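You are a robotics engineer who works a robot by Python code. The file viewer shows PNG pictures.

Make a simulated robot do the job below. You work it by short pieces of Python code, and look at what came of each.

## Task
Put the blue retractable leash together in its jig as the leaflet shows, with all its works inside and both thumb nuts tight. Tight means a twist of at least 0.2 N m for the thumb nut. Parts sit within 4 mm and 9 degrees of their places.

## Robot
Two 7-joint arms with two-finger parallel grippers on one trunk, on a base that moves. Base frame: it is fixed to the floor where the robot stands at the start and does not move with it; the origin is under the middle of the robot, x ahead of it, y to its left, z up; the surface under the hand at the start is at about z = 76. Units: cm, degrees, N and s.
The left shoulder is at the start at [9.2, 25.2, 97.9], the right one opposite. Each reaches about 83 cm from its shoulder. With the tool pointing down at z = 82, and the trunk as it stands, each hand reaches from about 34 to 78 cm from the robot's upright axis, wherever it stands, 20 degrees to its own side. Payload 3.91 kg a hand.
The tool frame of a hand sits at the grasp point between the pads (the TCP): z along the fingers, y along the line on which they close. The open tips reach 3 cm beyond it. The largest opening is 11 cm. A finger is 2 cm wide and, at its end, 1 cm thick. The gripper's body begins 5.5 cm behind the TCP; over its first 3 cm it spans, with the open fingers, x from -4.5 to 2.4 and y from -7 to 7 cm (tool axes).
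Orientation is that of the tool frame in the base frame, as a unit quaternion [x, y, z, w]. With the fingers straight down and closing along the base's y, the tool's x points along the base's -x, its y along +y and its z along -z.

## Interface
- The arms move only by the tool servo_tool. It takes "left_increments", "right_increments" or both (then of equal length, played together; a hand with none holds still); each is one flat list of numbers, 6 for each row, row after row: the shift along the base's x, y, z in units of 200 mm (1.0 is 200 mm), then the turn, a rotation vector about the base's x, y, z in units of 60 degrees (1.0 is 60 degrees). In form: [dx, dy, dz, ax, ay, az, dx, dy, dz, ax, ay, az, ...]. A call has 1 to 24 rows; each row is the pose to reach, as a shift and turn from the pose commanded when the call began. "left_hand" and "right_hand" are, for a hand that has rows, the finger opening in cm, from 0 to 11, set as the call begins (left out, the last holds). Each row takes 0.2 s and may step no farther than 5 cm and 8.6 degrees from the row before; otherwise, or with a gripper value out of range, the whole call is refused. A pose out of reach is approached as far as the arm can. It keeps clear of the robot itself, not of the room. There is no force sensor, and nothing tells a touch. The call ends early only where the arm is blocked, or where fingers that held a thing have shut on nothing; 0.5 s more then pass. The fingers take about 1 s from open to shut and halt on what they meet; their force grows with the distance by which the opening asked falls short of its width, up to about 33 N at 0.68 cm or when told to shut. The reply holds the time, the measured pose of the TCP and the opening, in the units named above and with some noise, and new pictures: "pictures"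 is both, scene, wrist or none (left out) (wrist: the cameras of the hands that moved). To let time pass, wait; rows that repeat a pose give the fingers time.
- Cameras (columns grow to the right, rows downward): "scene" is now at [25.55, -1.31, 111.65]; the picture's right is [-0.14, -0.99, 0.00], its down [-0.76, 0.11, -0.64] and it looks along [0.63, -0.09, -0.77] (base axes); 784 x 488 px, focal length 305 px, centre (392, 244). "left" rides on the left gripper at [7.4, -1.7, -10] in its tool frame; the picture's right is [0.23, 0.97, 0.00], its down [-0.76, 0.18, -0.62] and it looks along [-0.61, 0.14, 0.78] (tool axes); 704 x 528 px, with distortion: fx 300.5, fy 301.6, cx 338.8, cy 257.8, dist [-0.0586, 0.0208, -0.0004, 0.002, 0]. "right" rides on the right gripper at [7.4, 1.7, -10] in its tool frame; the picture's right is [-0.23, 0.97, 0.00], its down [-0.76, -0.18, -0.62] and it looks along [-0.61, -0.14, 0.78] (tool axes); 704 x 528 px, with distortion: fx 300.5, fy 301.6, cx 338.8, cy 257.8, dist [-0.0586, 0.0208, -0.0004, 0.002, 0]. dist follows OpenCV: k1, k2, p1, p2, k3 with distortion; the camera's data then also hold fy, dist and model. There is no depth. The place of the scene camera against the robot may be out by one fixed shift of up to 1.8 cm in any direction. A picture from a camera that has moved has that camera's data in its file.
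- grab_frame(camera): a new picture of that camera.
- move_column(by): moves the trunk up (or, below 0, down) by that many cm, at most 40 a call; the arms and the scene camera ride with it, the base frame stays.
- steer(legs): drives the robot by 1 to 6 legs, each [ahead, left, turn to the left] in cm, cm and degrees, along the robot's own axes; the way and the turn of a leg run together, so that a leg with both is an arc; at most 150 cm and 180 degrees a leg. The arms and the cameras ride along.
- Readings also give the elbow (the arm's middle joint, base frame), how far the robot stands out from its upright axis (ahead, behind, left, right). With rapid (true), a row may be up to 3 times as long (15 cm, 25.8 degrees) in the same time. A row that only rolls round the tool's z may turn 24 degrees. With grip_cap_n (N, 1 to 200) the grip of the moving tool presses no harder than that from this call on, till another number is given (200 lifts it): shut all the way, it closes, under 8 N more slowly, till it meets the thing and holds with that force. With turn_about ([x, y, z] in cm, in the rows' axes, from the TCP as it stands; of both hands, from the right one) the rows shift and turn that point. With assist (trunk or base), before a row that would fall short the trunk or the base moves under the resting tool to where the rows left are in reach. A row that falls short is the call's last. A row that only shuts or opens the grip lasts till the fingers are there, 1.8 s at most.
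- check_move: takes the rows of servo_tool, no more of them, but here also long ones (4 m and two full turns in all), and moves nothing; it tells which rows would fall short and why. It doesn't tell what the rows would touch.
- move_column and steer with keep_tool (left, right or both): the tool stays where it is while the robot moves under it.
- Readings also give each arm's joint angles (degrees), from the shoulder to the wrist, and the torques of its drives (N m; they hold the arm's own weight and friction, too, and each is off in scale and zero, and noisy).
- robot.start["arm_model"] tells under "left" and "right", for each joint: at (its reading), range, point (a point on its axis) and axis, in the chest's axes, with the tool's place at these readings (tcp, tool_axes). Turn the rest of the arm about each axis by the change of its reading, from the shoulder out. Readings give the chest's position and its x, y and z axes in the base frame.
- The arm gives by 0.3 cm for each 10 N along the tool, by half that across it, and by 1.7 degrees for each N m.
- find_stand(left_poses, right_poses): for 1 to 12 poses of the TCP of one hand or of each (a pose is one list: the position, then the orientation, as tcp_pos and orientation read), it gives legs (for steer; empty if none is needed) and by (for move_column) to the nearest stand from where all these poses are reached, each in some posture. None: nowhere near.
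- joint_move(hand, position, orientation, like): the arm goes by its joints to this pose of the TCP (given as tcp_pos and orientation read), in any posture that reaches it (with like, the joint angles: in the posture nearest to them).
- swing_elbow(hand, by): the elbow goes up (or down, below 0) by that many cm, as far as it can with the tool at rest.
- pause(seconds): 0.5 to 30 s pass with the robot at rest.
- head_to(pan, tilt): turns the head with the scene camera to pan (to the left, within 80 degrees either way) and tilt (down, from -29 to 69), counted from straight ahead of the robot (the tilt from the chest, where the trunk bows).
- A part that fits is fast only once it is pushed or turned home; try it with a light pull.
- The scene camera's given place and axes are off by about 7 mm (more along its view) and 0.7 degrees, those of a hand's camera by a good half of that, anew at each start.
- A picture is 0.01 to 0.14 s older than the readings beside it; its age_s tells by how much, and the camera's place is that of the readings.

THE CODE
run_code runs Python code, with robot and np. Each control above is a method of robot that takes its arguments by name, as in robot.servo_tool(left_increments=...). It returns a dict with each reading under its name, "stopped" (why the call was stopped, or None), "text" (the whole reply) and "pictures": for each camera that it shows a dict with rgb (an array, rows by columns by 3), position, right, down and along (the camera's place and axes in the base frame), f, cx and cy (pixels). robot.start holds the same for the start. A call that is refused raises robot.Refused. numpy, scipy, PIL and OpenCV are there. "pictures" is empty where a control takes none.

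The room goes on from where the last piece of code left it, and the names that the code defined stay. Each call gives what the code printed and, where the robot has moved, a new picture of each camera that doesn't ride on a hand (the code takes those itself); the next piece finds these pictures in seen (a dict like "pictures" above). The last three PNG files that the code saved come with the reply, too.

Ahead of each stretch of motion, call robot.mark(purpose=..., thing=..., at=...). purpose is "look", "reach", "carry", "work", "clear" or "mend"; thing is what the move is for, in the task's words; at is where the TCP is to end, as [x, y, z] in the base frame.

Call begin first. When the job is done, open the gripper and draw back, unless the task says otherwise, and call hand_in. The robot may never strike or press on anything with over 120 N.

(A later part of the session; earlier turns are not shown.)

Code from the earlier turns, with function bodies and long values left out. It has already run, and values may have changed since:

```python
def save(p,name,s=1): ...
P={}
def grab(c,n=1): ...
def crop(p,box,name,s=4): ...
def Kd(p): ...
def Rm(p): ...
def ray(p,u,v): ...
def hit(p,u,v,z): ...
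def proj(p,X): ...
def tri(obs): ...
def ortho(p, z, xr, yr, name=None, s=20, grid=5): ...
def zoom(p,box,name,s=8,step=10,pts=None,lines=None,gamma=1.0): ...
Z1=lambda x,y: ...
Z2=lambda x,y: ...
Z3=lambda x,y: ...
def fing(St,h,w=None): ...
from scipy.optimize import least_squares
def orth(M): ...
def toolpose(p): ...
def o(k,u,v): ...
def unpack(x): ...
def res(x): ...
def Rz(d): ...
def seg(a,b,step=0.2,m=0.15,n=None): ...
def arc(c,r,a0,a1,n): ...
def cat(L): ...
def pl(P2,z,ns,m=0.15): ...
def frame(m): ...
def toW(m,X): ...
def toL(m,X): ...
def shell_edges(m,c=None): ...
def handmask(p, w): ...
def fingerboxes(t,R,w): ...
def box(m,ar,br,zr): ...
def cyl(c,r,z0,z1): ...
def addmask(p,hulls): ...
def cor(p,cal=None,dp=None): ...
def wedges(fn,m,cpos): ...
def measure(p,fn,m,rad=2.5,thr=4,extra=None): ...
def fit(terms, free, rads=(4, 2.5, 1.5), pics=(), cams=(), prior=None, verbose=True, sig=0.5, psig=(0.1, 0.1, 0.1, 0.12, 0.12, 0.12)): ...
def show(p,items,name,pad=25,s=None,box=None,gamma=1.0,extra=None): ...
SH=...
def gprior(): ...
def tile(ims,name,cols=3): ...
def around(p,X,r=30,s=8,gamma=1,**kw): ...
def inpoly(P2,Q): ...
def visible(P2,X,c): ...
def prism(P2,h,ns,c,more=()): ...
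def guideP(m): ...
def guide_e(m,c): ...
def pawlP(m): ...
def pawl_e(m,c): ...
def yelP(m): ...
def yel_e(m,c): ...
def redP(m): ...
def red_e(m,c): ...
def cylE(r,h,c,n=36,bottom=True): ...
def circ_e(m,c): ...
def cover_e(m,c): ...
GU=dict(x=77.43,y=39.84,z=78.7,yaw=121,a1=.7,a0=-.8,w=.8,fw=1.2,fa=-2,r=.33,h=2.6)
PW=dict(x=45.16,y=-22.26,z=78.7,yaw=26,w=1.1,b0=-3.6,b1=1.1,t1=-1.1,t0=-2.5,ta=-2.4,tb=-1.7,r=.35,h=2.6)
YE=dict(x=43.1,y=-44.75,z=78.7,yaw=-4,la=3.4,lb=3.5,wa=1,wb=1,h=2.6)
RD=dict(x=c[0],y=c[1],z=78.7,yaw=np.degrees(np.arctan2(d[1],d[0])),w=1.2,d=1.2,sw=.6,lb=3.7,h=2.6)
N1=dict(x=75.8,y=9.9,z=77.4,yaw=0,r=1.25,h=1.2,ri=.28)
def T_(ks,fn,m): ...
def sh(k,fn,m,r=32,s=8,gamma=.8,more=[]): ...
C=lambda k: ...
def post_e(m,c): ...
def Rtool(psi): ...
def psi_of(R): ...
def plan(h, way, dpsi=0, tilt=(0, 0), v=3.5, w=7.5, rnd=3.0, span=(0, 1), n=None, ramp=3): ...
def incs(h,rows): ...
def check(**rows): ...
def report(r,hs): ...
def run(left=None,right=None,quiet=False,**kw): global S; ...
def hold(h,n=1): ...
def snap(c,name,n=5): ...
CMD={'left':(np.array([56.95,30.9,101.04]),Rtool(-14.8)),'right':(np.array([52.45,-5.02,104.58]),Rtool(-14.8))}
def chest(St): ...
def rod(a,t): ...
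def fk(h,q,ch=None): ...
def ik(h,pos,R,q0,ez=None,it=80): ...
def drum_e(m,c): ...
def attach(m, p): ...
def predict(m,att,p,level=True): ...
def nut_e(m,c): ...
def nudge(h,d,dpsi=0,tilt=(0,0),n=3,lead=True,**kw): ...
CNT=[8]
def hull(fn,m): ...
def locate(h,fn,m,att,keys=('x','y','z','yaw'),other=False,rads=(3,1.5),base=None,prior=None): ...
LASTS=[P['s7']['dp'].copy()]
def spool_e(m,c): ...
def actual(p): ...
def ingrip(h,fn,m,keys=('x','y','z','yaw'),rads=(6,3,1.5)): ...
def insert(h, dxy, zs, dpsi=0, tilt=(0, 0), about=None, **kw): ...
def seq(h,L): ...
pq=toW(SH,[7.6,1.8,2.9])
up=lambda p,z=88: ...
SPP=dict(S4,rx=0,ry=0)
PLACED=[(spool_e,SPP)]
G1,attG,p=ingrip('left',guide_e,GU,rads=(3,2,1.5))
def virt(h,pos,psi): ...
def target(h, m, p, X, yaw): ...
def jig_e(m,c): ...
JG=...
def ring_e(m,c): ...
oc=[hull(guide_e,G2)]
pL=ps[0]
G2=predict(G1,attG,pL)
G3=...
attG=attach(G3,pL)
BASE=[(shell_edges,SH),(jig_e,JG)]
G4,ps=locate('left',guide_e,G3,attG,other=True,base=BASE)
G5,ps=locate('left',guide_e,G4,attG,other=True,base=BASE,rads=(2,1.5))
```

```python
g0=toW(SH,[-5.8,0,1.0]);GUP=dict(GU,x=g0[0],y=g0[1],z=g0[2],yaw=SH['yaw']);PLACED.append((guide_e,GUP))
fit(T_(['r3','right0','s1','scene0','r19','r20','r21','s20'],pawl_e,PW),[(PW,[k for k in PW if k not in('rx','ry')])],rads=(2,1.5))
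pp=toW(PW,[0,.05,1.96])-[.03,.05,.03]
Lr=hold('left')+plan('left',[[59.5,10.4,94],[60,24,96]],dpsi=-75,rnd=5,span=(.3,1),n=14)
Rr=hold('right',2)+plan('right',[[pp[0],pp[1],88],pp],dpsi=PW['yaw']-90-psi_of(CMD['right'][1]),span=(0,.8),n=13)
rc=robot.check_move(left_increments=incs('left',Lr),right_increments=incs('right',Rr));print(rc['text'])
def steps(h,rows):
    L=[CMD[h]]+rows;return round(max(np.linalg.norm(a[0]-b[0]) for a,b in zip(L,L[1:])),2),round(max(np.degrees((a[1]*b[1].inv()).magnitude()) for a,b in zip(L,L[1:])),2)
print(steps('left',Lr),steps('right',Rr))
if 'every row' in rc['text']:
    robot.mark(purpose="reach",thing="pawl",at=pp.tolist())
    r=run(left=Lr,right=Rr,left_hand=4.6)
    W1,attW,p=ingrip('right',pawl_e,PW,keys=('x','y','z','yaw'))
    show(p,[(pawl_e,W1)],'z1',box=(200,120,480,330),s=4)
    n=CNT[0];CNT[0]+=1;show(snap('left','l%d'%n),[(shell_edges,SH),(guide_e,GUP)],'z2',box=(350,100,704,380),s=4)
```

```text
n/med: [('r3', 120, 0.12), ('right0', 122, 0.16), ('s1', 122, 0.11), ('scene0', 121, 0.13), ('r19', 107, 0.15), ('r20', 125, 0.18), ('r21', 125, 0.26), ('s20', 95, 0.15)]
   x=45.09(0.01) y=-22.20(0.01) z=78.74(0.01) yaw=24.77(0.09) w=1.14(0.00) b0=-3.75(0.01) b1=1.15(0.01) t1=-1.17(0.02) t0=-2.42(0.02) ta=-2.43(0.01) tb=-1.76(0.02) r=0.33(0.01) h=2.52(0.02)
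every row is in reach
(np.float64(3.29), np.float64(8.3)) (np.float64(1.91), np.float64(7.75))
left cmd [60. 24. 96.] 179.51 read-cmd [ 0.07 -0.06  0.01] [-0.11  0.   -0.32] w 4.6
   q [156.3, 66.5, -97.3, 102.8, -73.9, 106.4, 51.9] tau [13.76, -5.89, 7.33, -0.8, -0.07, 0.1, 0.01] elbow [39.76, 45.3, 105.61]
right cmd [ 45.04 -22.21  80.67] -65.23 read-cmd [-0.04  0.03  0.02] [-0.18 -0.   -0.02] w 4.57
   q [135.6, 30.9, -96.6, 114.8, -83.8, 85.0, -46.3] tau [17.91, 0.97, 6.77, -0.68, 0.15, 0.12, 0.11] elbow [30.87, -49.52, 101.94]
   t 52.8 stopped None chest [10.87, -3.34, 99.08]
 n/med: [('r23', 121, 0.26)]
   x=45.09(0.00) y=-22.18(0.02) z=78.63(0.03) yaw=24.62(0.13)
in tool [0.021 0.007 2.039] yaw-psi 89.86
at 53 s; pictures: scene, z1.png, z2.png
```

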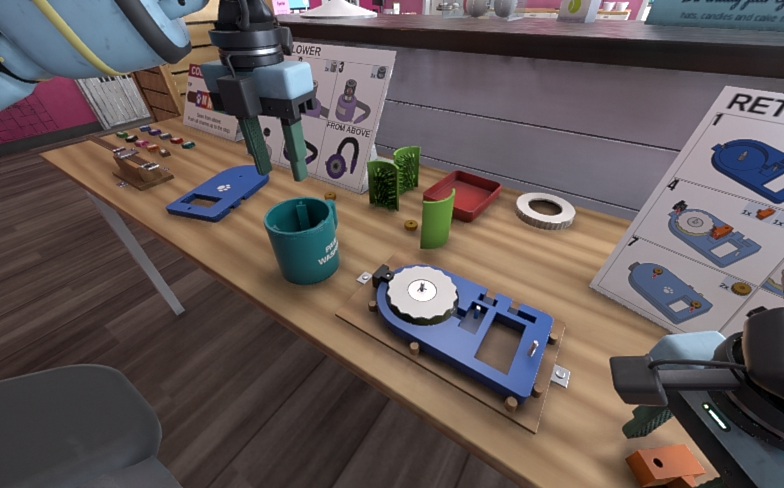

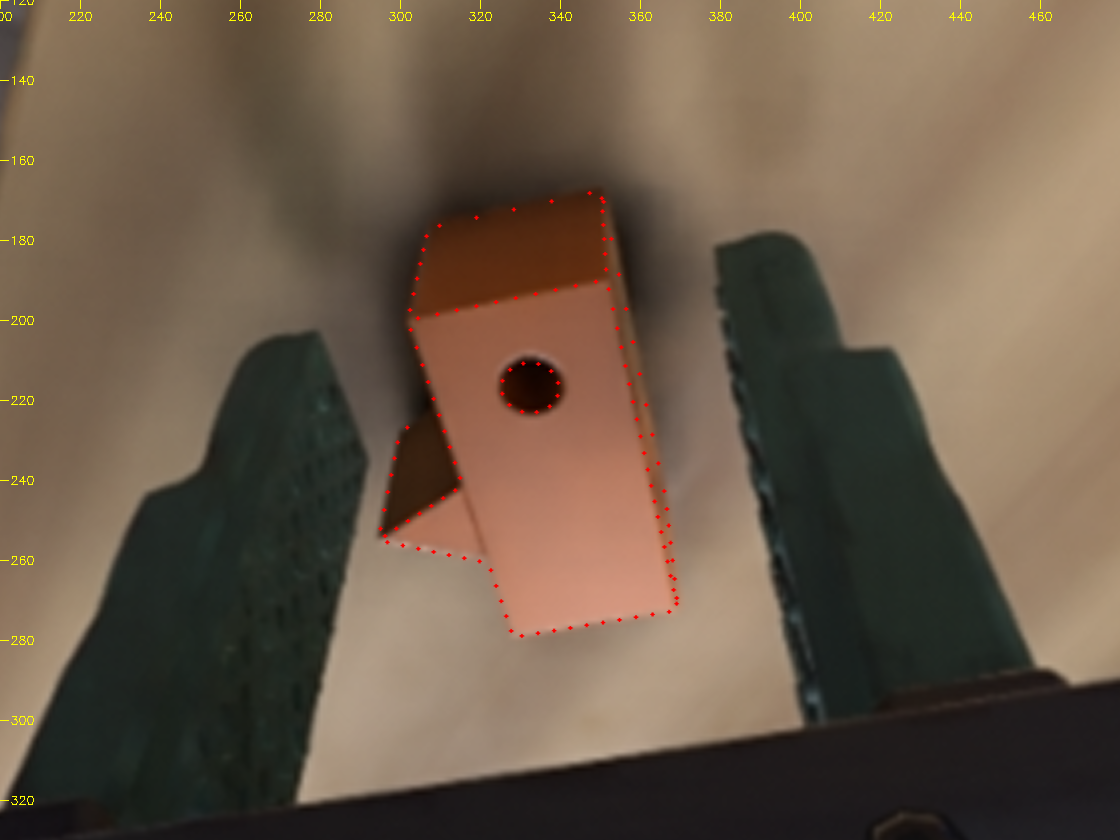

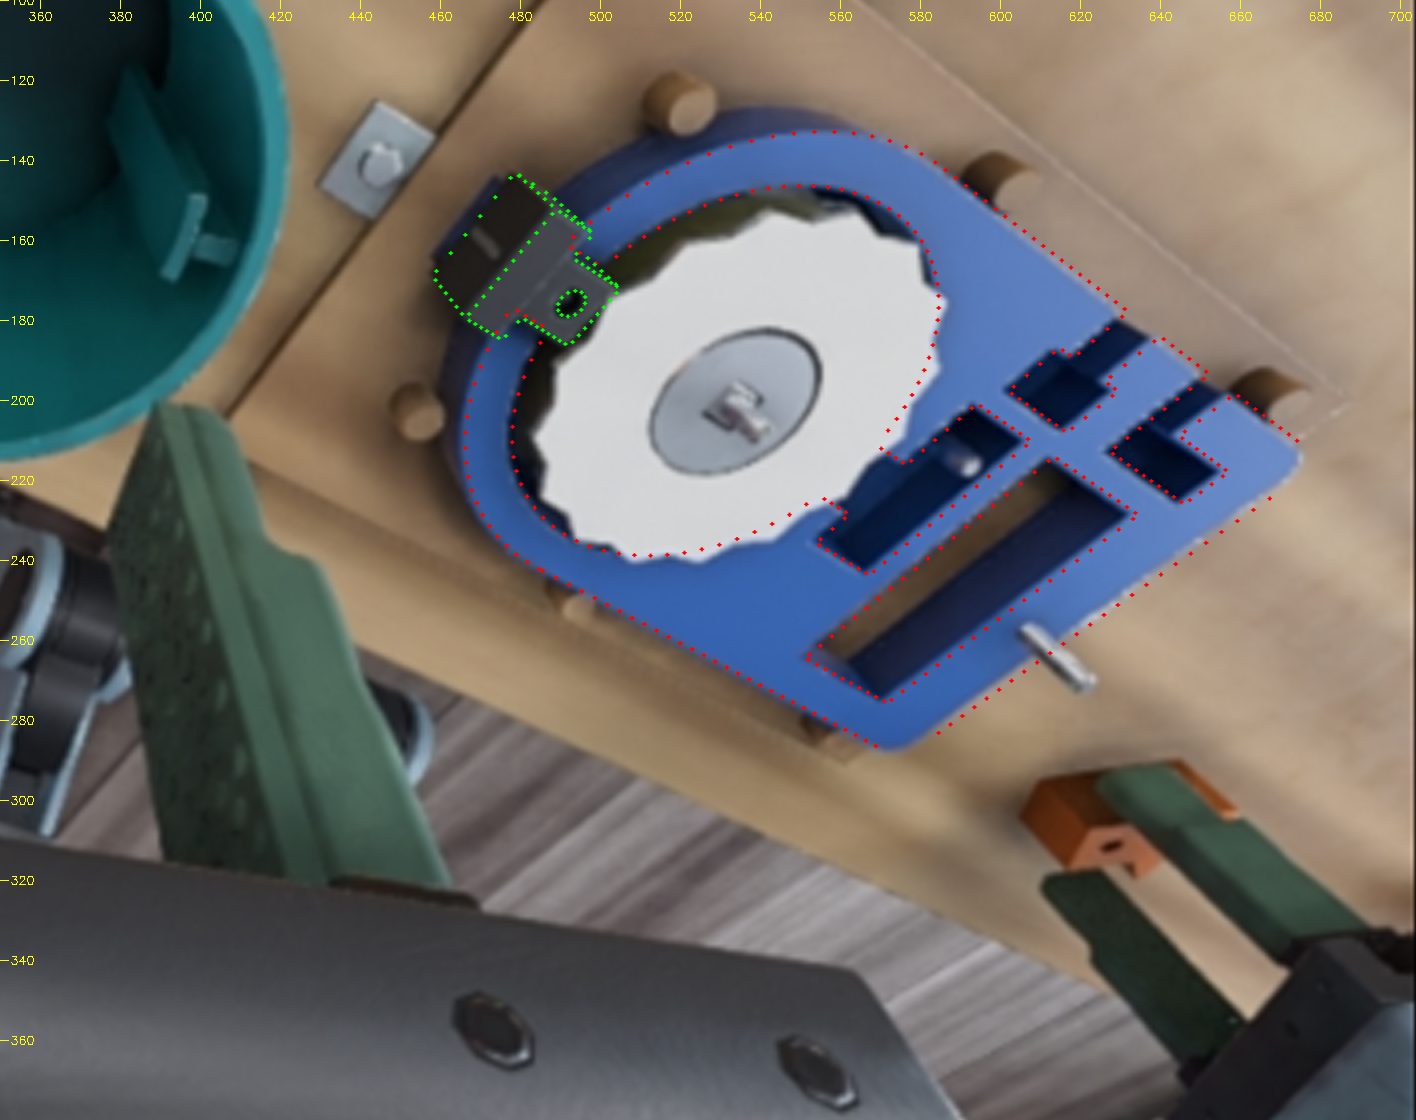

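```python
r=run(right=hold('right'),right_hand=0,grip_cap_n=20)
W1,attW,p=ingrip('right',pawl_e,W1,rads=(3,2,1.5))
if 2.0<r['right_grip_width']<2.45:
    gt,ga=target('right',W1,p,toW(SH,[7.6,1.8,.6+.45+2.52]),SH['yaw']);gt-=[0,.04,0];print(gt,ga)
    c=CMD['right'][0]
    Rr=plan('right',[[c[0],c[1],87.3],[gt[0],gt[1],87.3],gt],dpsi=ga-psi_of(CMD['right'][1]),rnd=[4,2.5],span=(.05,.92),w=8.2,v=3);print(len(Rr),steps('right',Rr))
    rc=robot.check_move(right_increments=incs('right',Rr));print(rc['text'])
    if 'every row' in rc['text']:
        robot.mark(purpose="carry",thing="pawl",at=pq.tolist())
        r=run(right=Rr)
        W2,ps=locate('right',pawl_e,W1,attW,other=True)
        print(toL(SH,frame(W2)[0])-[7.6,1.8,0],frame(W2)[0]-toW(SH,[7.6,1.8,0]))
        tile([sh(p['name'],pawl_e,W2,64,4,more=BASE[:1],gamma=.8) for p in ps],'z1');save(ps[0],'z2',2)
```

```text
right cmd [ 45.04 -22.21  80.67] -65.23 read-cmd [-0.05  0.04  0.04] [-0.09 -0.07 -0.02] w 2.21
   q [135.6, 30.9, -96.6, 114.9, -83.8, 85.1, -46.3] tau [17.72, 1.24, 6.6, -0.79, 0.21, 0.11, 0.15] elbow [31.09, -49.67, 102.16]
   t 54.2 stopped None chest [10.88, -3.34, 99.07]
 n/med: [('r25', 46, 0.36)]
   x=45.06(0.01) y=-22.20(0.03) z=78.64(0.04) yaw=25.52(0.24)
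in tool [ 0.018 -0.026  2.035] yaw-psi 90.73
[57.4462925  -4.59994545 84.41645176] -195.83220183352762
21 (np.float64(1.9), np.float64(7.88))
every row is in reach
right cmd [57.45 -4.6  84.42] 164.17 read-cmd [-0.07 -0.02  0.  ] [-0.04 -0.03  0.2 ] w 2.21
   q [143.4, -7.9, -103.3, 67.5, -69.2, 82.1, 72.8] tau [20.04, 4.76, 5.49, -2.82, 0.12, 0.1, 0.1] elbow [38.44, -28.69, 106.45]
   t 58.8 stopped None chest [10.87, -3.17, 98.89]
 n/med: [('r26', 210, 0.18)]
   dp r26 [0.09 0.07 0.1  0.01 0.03 0.1 ]
 n/med: [('s26', 189, 0.12)]
   dp s26 [-0.04  0.05  0.02 -0.02 -0.    0.02]
 n/med: [('l26', 201, 0.16)]
   dp l26 [-0.   -0.02 -0.   -0.11  0.08  0.17]
predicted [57.507 -4.597 82.37 ] -104.75
 n/med: [('r26', 46, 0.25), ('s26', 69, 0.2), ('l26', 69, 0.22)]
   x=57.60(0.01) y=-4.65(0.01) z=82.46(0.01) yaw=-105.38(0.16)
tool seen - cmd [ 0.03 -0.01 -0.02]
[0.0839403  0.15056    3.64706987] [ 0.12349386 -0.12026452  3.64706987]
at 59 s; pictures: scene, z1.png, z2.png
```

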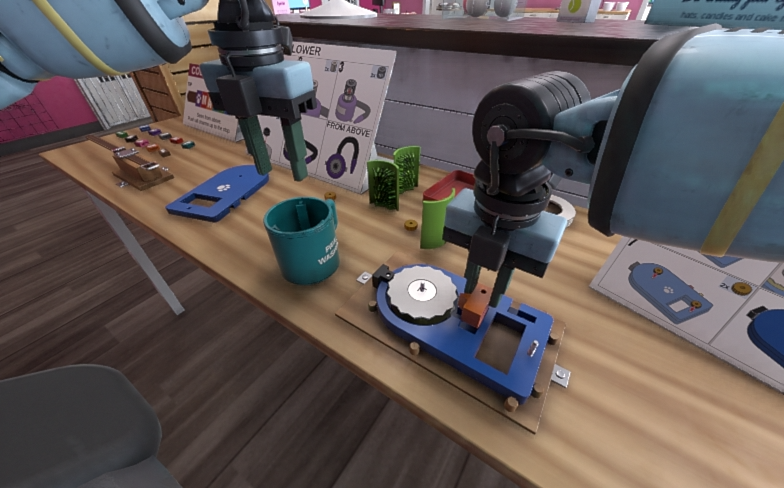

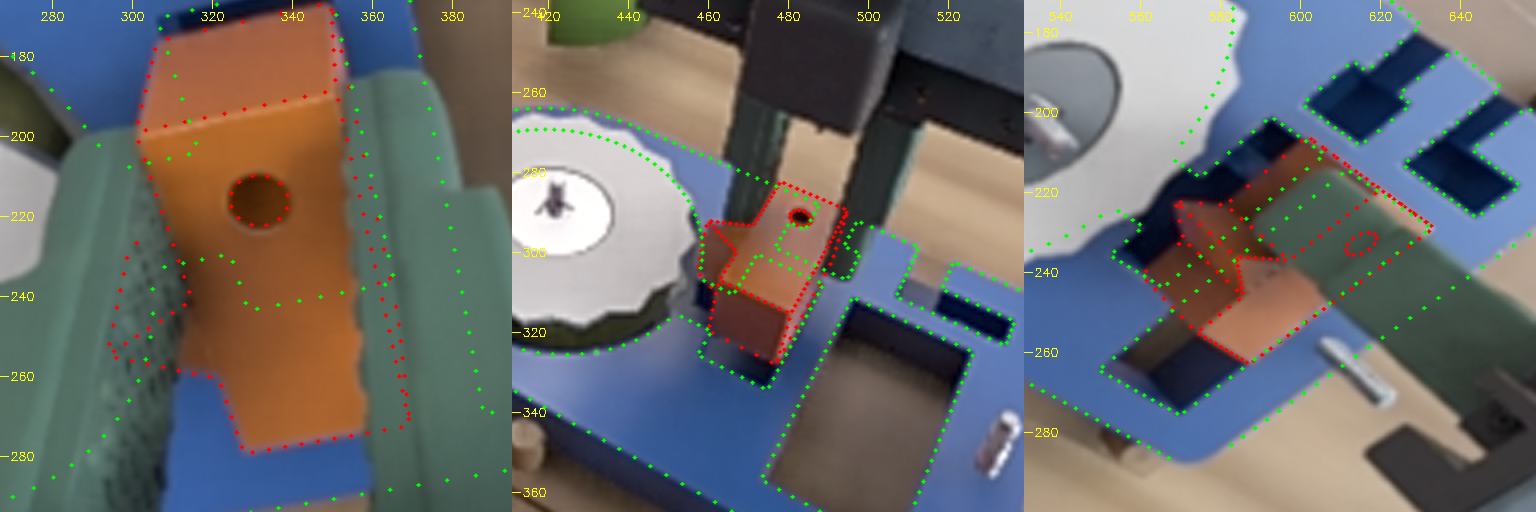

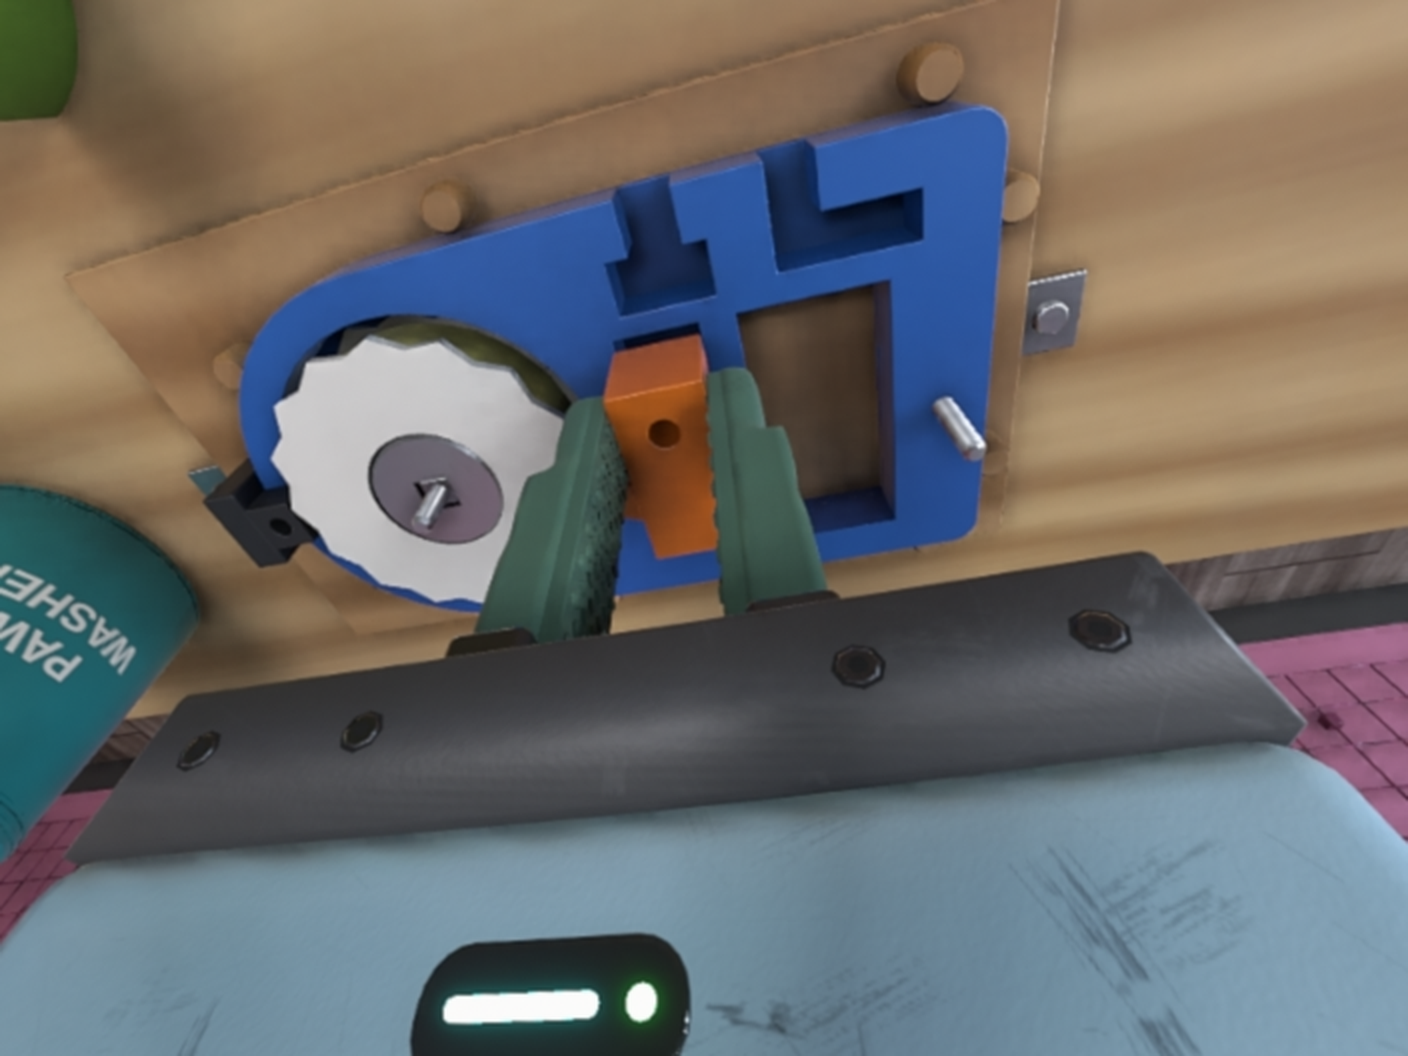

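```python
M=dict(W2);fit([(p,pawl_e,M) for p in ps],[(M,['x','y','z','yaw','rx','ry'])],rads=(1.5,));print(toL(SH,toW(M,[0,0,-2.5])))
attW=attach(W2,ps[0])
insert('right',[-.11,.11],[.1,.3,.6,.88],dpsi=.3)
W3,ps=locate('right',pawl_e,W2,attW,other=True,rads=(2,1.5))
print(toL(SH,frame(W3)[0])-[7.6,1.8,0],frame(W3)[0]-toW(SH,[7.6,1.8,0]))
tile([sh(p['name'],pawl_e,W3,64,4,more=BASE[:1],gamma=.8) for p in ps],'z1')
```

```text
n/med: [('r26', 46, 0.17), ('s26', 70, 0.18), ('l26', 70, 0.23)]
   x=57.60(0.01) y=-4.65(0.01) z=82.47(0.01) yaw=-105.32(0.18) rx=-0.38(0.32) ry=-0.08(0.21)
[7.69375735 1.95850056 1.15652479]
right cmd [57.34 -4.49 83.54] 164.47 read-cmd [-0.05  0.01  0.03] [-0.06 -0.15 -0.1 ] w 2.21
   q [142.7, -7.9, -103.8, 68.0, -69.8, 81.3, 73.3] tau [19.96, 4.09, 5.8, -2.5, 0.07, 0.08, 0.15] elbow [38.41, -28.9, 105.76]
   t 59.9 stopped None chest [10.87, -3.18, 98.89]
 n/med: [('r27', 191, 0.19)]
   dp r27 [ 0.02  0.12  0.02 -0.04  0.03  0.05]
 n/med: [('s27', 178, 0.12)]
   dp s27 [-0.04  0.05  0.04 -0.01  0.    0.02]
 n/med: [('l27', 189, 0.14)]
   dp l27 [ 0.   -0.02 -0.01 -0.1   0.11  0.18]
predicted [57.494 -4.571 81.638] -105.39
 n/med: [('r27', 47, 0.21), ('s27', 65, 0.16), ('l27', 64, 0.23)]
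   x=57.50(0.01) y=-4.58(0.01) z=81.65(0.01) yaw=-105.53(0.16)
tool seen - cmd [ 0.03 -0.03  0.05]
[0.03856228 0.0363493  2.83891858] [ 0.02504827 -0.04670016  2.83891858]
at 60 s; pictures: scene, z1.png
```

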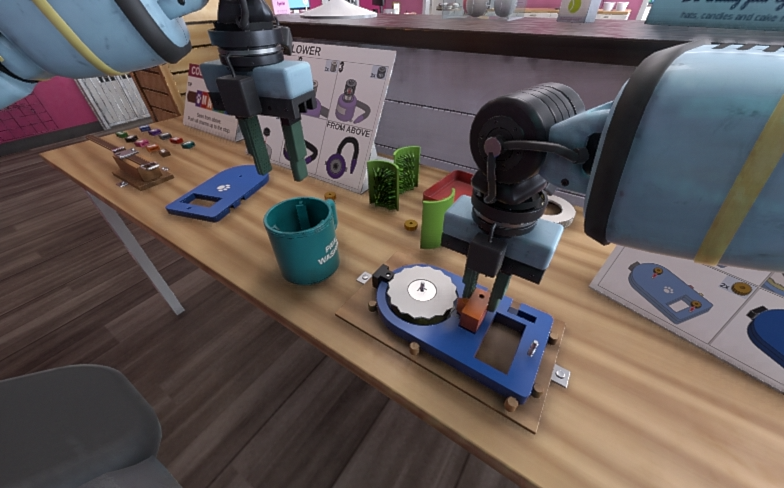

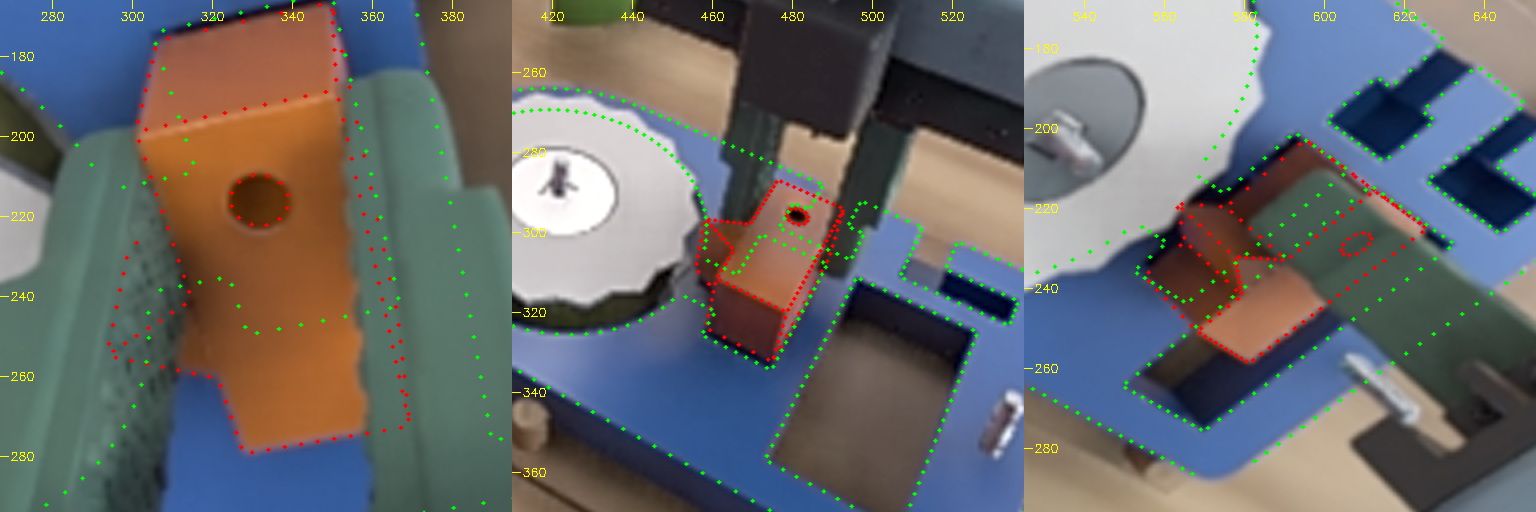

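```python
attW=attach(W3,ps[0])
def top(fn):
    def f(m,c):
        X,T,V=fn(m,c);return X,T,V&(X[:,2]+m['z']>SH['z']+.1)
    return f
r=insert('right',[-.025,.045],[.1,.3,.6,.8],dpsi=.4)
W4,ps=locate('right',top(pawl_e),W3,attW,other=True,rads=(2,1.5))
print(toL(SH,frame(W4)[0])-[7.6,1.8,0],frame(W4)[0]-toW(SH,[7.6,1.8,0]))
dz=W4['z']-SH['z']
if dz<2.15:
    d=toW(SH,[7.6,1.8,0])-frame(W4)[0]
    insert('right',d[:2]*.7,np.array([.3,.65,.9,1])*(dz-.92))
    W5,ps=locate('right',top(pawl_e),W4,attW,other=True,rads=(2,1.5))
    print(toL(SH,frame(W5)[0])-[7.6,1.8,0])
else: W5=W4
tile([sh(p['name'],top(pawl_e),W5,64,4,more=BASE[:1],gamma=.8) for p in ps],'z1')
```

```text
right cmd [57.31 -4.44 82.74] 164.87 read-cmd [-0.09 -0.05  0.05] [-0.17 -0.13  0.07] w 2.21
   q [142.0, -8.1, -104.2, 68.2, -70.3, 80.7, 73.1] tau [20.11, 3.75, 5.86, -2.94, 0.21, 0.05, 0.11] elbow [38.63, -28.75, 105.62]
   t 61.1 stopped None chest [10.91, -3.17, 98.88]
 n/med: [('r28', 182, 0.21)]
   dp r28 [-0.01  0.23  0.05 -0.04  0.02  0.05]
 n/med: [('s28', 152, 0.15)]
   dp s28 [-0.03  0.03  0.01 -0.01  0.    0.  ]
 n/med: [('l28', 166, 0.14)]
   dp l28 [-0.01 -0.04 -0.   -0.07  0.05  0.15]
predicted [57.504 -4.476 80.805] -105.03
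 n/med: [('r28', 38, 0.22), ('s28', 54, 0.13), ('l28', 47, 0.19)]
   x=57.50(0.01) y=-4.48(0.01) z=80.81(0.01) yaw=-105.11(0.19)
tool seen - cmd [0.05 0.03 0.  ]
[-0.05486845  0.00346798  1.99581935] [0.01764209 0.05207043 1.99581935]
right cmd [57.3  -4.48 81.66] 164.87 read-cmd [-0.1  -0.1   0.08] [-0.06 -0.15  0.07] w 2.21
   q [141.1, -8.0, -104.8, 68.4, -71.0, 79.7, 73.3] tau [19.54, 3.52, 5.48, -2.16, 0.21, 0.32, 0.11] elbow [38.48, -28.96, 105.0]
   t 62.2 stopped None chest [10.86, -3.17, 98.89]
 n/med: [('r29', 166, 0.2)]
   dp r29 [ 0.06  0.11  0.11 -0.02  0.03  0.1 ]
 n/med: [('s29', 134, 0.14)]
   dp s29 [-0.03  0.05  0.03  0.01  0.02 -0.02]
 n/med: [('l29', 154, 0.13)]
   dp l29 [-0.03 -0.05  0.01 -0.07  0.04  0.17]
predicted [57.49  -4.542 79.823] -105.04
 n/med: [('r29', 31, 0.25), ('s29', 42, 0.17), ('l29', 39, 0.19)]
   x=57.47(0.01) y=-4.54(0.01) z=79.81(0.01) yaw=-105.05(0.27)
tool seen - cmd [ 0.06 -0.    0.09]
[ 0.00268446 -0.00250398  1.0027076 ]
at 62 s; pictures: scene, z1.png
```

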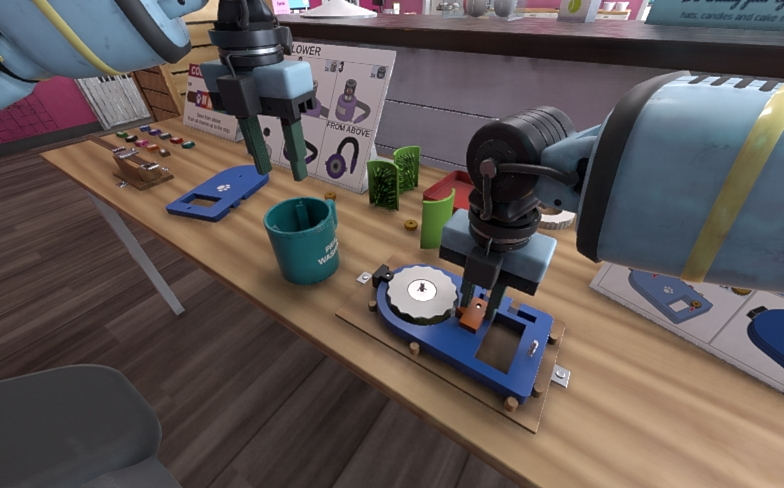

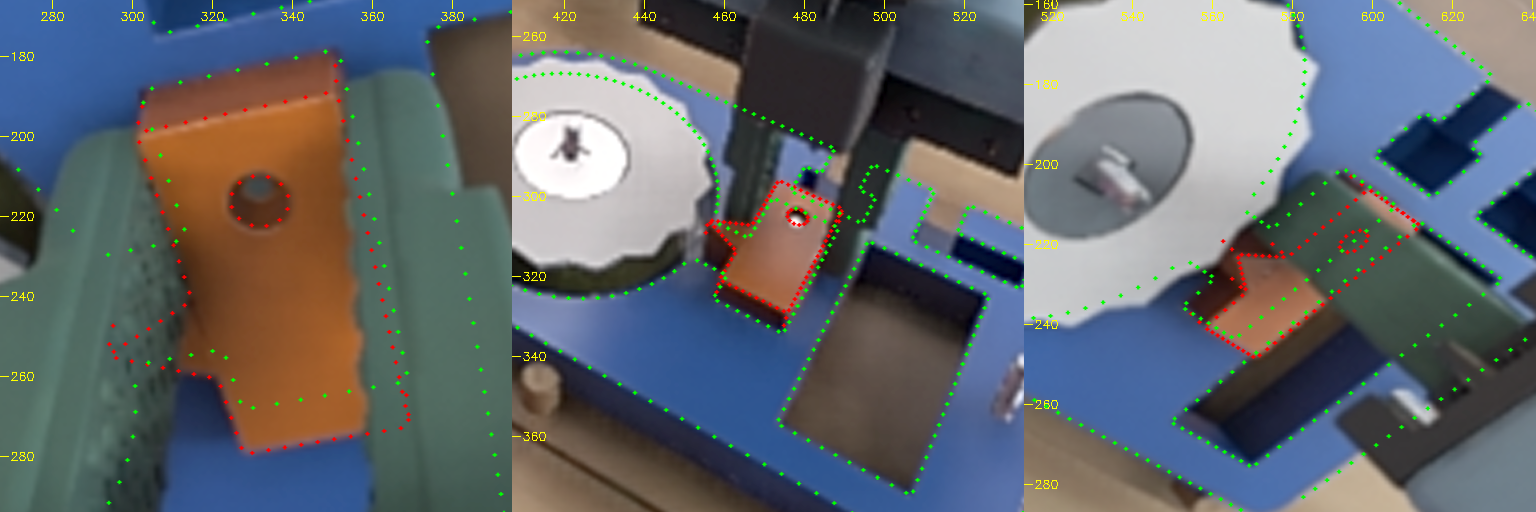

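```python
PWP=dict(W5);PLACED.append((pawl_e,PWP))
yp=toW(YE,[.53,2.4,1.95]);c=CMD['right'][0]
Rr=hold('right')+plan('right',[[c[0],c[1],88],[yp[0],yp[1],88],[yp[0],yp[1],84.5]],dpsi=YE['yaw']-90+195.13,rnd=[3,3],span=(.08,.95),w=8.2,v=4);print(len(Rr),steps('right',Rr))
rc=robot.check_move(right_increments=incs('right',Rr));print(rc['text'])
if 'every row' in rc['text']:
    robot.mark(purpose="reach",thing="yellow lock slider",at=yp.tolist())
    r=run(right=Rr,right_hand=3.0)
    r=robot.head_to(pan=-12,tilt=45);print(r['head pan, tilt'],r['stopped']);S=r
    for c,n in[('right','r30'),('scene','s30')]: snap(c,n)
    CNT[0]=31
    show(P['r30'],[(yel_e,YE),(red_e,RD)],'z1',box=(0,0,704,380),s=2);save(P['s30'],'z2',2)
```

```text
19 (np.float64(3.57), np.float64(7.84))
every row is in reach
right cmd [ 43.84 -42.45  84.5 ] -97.27 read-cmd [-0.03 -0.06 -0.02] [-0.07  0.15  0.05] w 2.99
   q [141.5, 58.7, -98.5, 111.4, -80.9, 91.1, -45.5] tau [15.95, -0.36, 6.6, -0.52, 0.15, 0.13, 0.15] elbow [17.6, -58.87, 102.44]
   t 66.7 stopped None chest [10.88, -3.14, 99.27]
[-12.0, 45.0] None
at 68 s; pictures: scene, z1.png, z2.png
```

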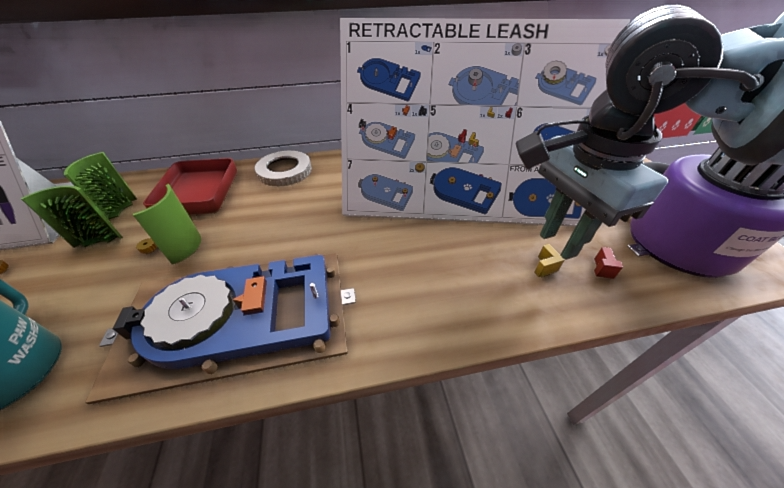

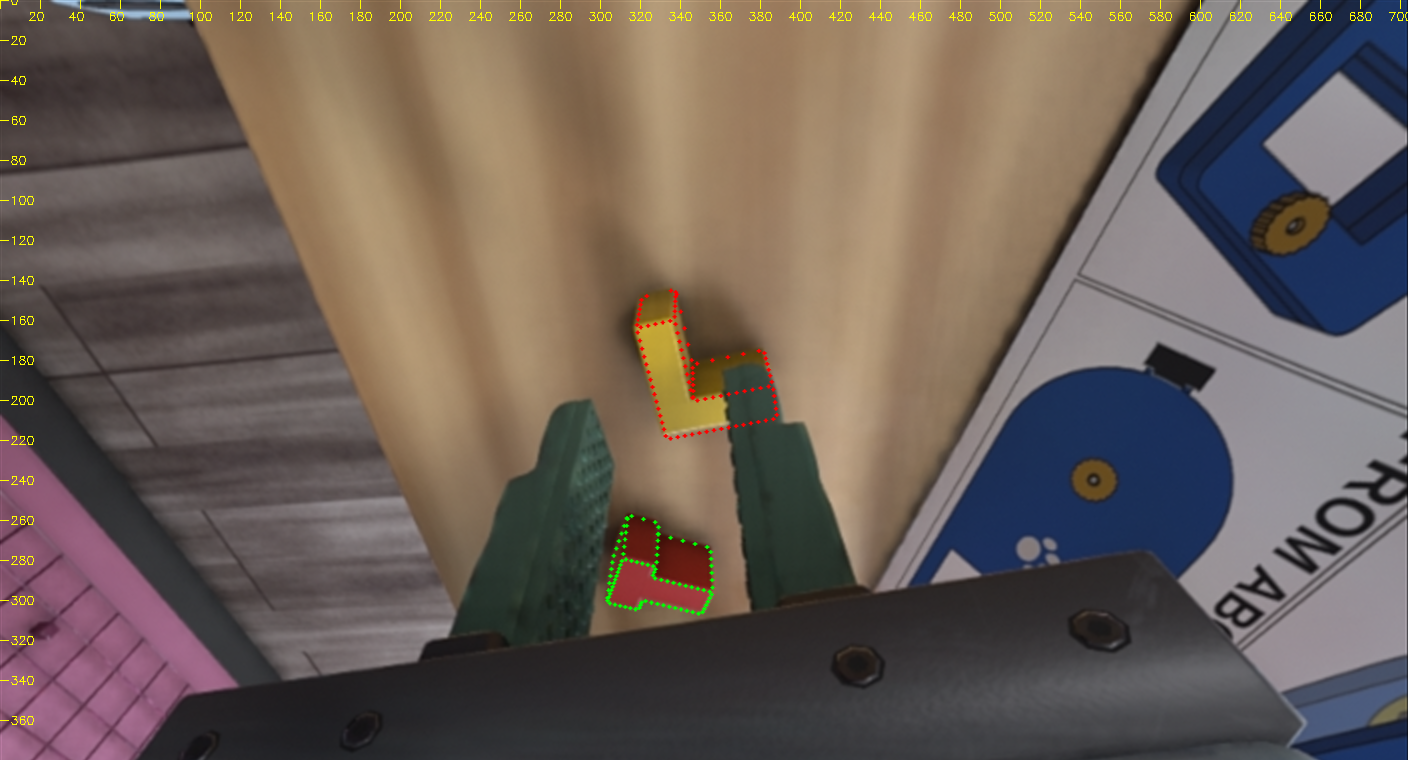

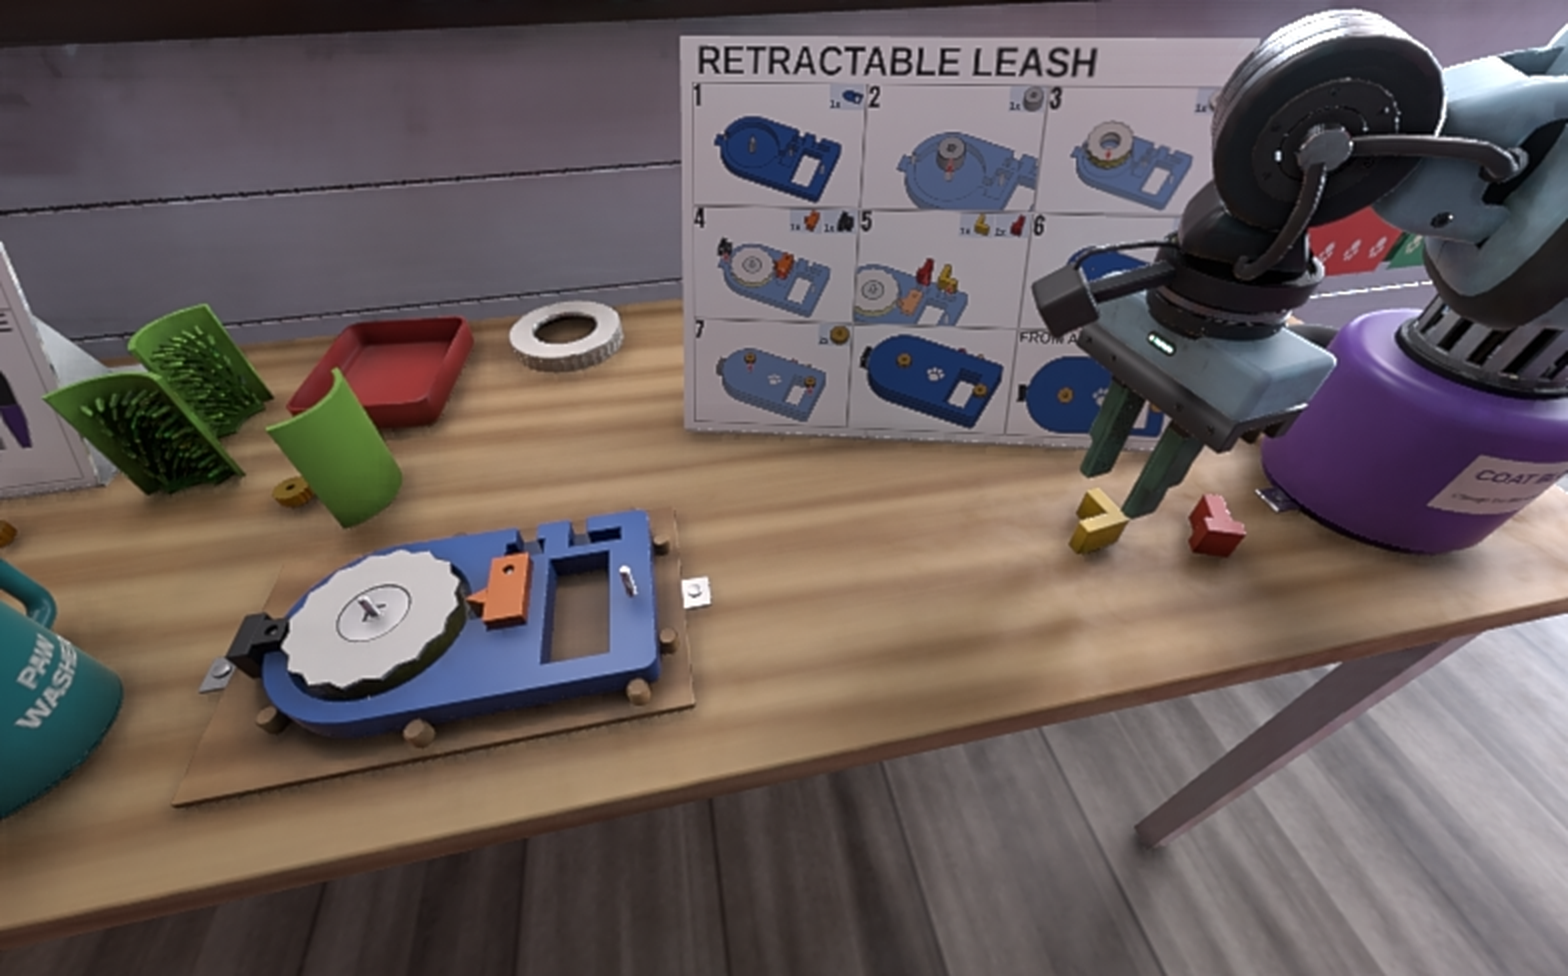

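```python
ocP=lambda:[hull(f,m) for f,m in PLACED]
fit([(P['s30'],shell_edges,SH,ocP())],[],rads=(3,1.5),pics=[P['s30']]);LASTS[0]=P['s30']['dp'].copy()
kk=['r3','right0','s1','scene0','s30','r30']
fit(T_(kk,yel_e,YE)+T_(kk,red_e,RD),[(m,[k for k in m if k not in('rx','ry')]) for m in(YE,RD)],rads=(2.5,1.5),pics=[P['r30']])
t,R=actual(P['r30']);print('tool-cmd',t-CMD['right'][0],'grip point - tool',toW(YE,[YE['wa']/2,2.4,1.93])-t)
B=[hit(C('s30'),u/2,v/2,76.3) for u,v in[(1298,512),(1340,535),(1400,551),(1450,551)]]+[hit(C('s1'),440+u/6,140+v/6,76.3) for u,v in[(560,685),(640,735),(750,775),(850,790),(930,780)]]
B=np.array(B)[:,:2];s=least_squares(lambda x:np.hypot(*(B-x[:2]).T)-x[2],[35,-66,8]);print(B.round(1).tolist(),s.x)
cx,cy,rr=s.x
circ=lambda r,z:np.array([[cx+r*np.cos(t),cy+r*np.sin(t),z] for t in np.linspace(0,6.3,50)])
tile([zoom(C('s30'),(600,60,784,290),None,4,20,lines=[circ(rr,76.3),circ(rr,86),circ(4.5,88),circ(4.5,92),circ(4.5,96)]),zoom(C('s1'),(480,60,664,290),None,4,20,lines=[circ(rr,76.3),circ(rr,86),circ(4.5,88),circ(4.5,92),circ(4.5,96)])],'z1')
CH=chest(S);rp=toW(RD,[0,2.6,1.93])
for a in(-218,-38):
    q,e,mg=ik('right',rp,Rtool(a),S['right_joint angles'],101);pp_=fk('right',q)[2];print(q.round(0),mg,pp_[3:6].round(1).tolist())
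```

```text
n/med: [('s30', 227, 0.09)]
   dp s30 [-0.02 -0.09  0.03 -0.05  0.04  0.01]
 n/med: [('r3', 97, 0.17), ('right0', 96, 0.13), ('s1', 94, 0.14), ('scene0', 95, 0.17), ('s30', 81, 0.22), ('r30', 71, 0.14), ('r3', 54, 0.37), ('right0', 93, 0.18), ('s1', 90, 0.18), ('scene0', 79, 0.09), ('s30', 91, 0.31), ('r30', 76, 0.23)]
   x=43.01(0.01) y=-44.76(0.02) z=78.72(0.02) yaw=-7.29(0.19) la=3.39(0.01) lb=3.56(0.01) wa=1.05(0.01) wb=1.07(0.01) h=2.54(0.02)
   x=39.09(0.01) y=-49.85(0.03) z=78.69(0.02) yaw=-128.36(0.23) w=1.22(0.01) d=1.25(0.01) sw=0.63(0.01) lb=3.65(0.02) h=2.54(0.01)
   dp r30 [ 0.05 -0.04  0.1  -0.08 -0.05 -0.03]
tool-cmd [ 0.1145461  -0.20419899  0.07452297] grip point - tool [-0.11680993  0.21108732 -3.92321764]
[[38.8, -59.5], [35.9, -60.0], [33.0, -62.3], [31.4, -65.5], [41.8, -60.4], [38.8, -59.8], [35.6, -60.4], [33.2, -61.9], [31.8, -64.2]] [ 38.57118735 -66.95130461   7.29908798]
[ 142.   70. -106.  108.  -86.   87.   61.] 28.010484335194974 [[11.7, -60.7, 101.0], [21.9, -59.6, 100.7], [41.1, -51.5, 99.6]]
[ 142.   70. -106.  108.  -86.   87. -119.] 28.00860047967967 [[11.7, -60.7, 101.0], [21.9, -59.6, 100.7], [41.1, -51.5, 99.6]]
at 68 s; pictures: z1.png
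```

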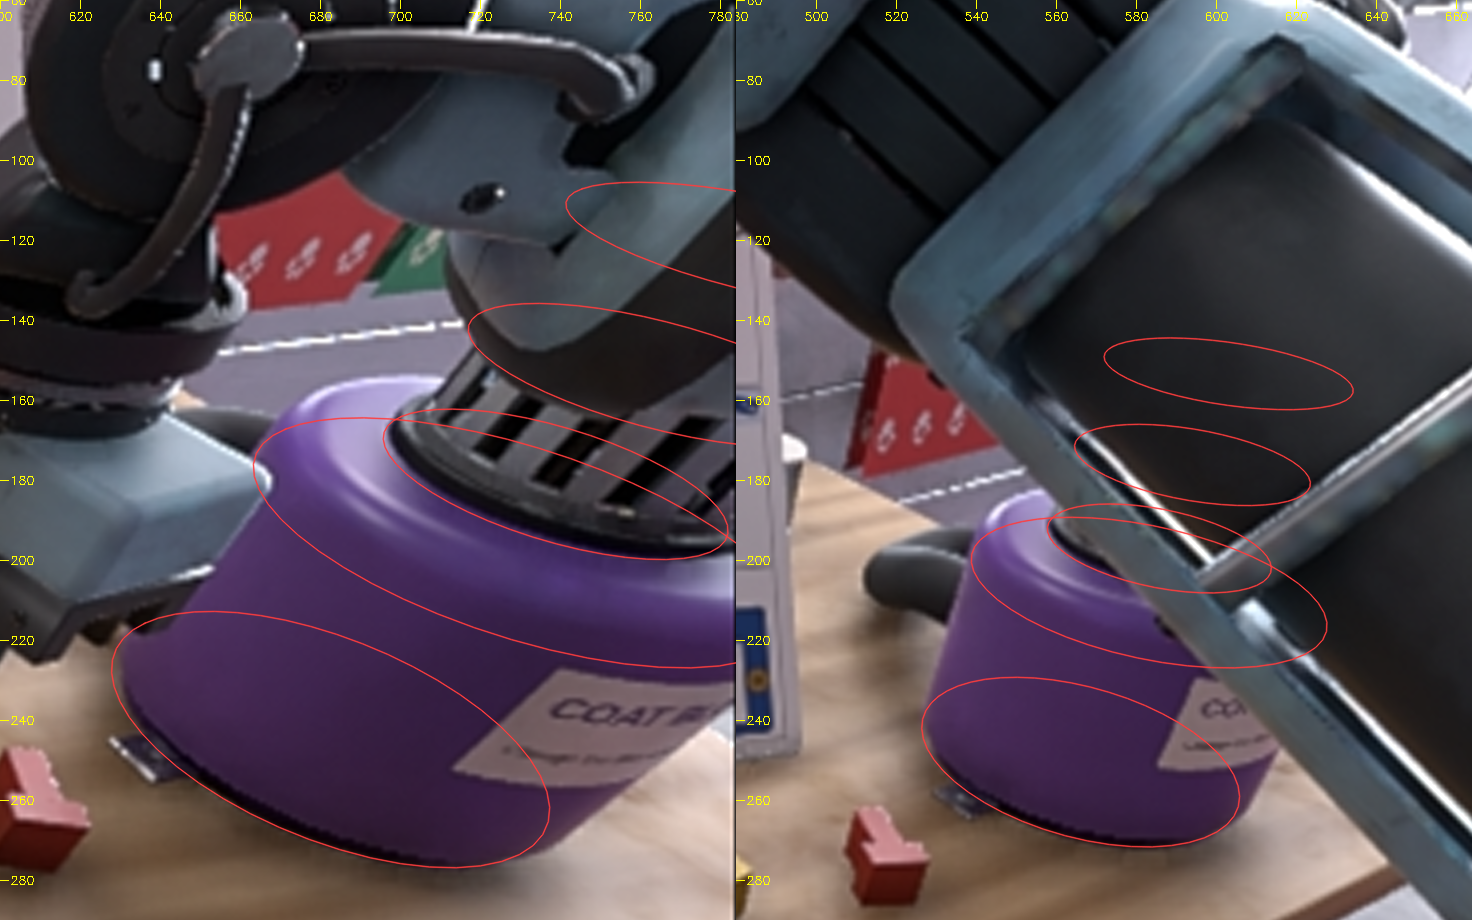

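```python
robot.mark(purpose="reach",thing="yellow lock slider",at=(CMD['right'][0]+[-.1,.2,-3.92]).tolist())
nudge('right',[-.1,.2,-3.92],n=4,quiet=True)
Y0,_,p=ingrip('right',yel_e,YE)
t,R=actual(p);e=R.T@(toW(Y0,[YE['wa']/2,2.4,0])-t);print('grip point in tool',e)
if abs(e[0])<.25 and abs(e[1])<.3:
    r=run(right=hold('right'),right_hand=0,grip_cap_n=20)
    Y1,attY,p=ingrip('right',yel_e,Y0,rads=(3,2,1.5))
    show(p,[(yel_e,Y1)],'z1',box=(240,140,440,300),s=5)
```

```text
n/med: [('r31', 65, 0.18)]
   x=42.92(0.01) y=-44.61(0.03) z=78.65(0.04) yaw=-7.04(0.25)
in tool [-2.405 -0.595  1.949] yaw-psi 90.15
grip point in tool [-0.0039745  -0.07721351  1.96161617]
right cmd [ 43.74 -42.25  80.58] -97.27 read-cmd [-0.13 -0.08  0.  ] [0.   0.06 0.05] w 0.98
   q [137.2, 59.0, -99.8, 112.5, -84.9, 87.2, -44.7] tau [15.45, -0.09, 6.64, -0.99, 0.2, 0.15, 0.12] elbow [17.71, -59.02, 101.0]
   t 70.5 stopped None chest [10.88, -3.14, 99.27]
 n/med: [('r32', 33, 0.34)]
   x=43.00(0.01) y=-44.51(0.03) z=78.77(0.05) yaw=-7.75(0.28)
in tool [-2.302 -0.529  1.828] yaw-psi 89.44
at 71 s; pictures: scene, z1.png
```

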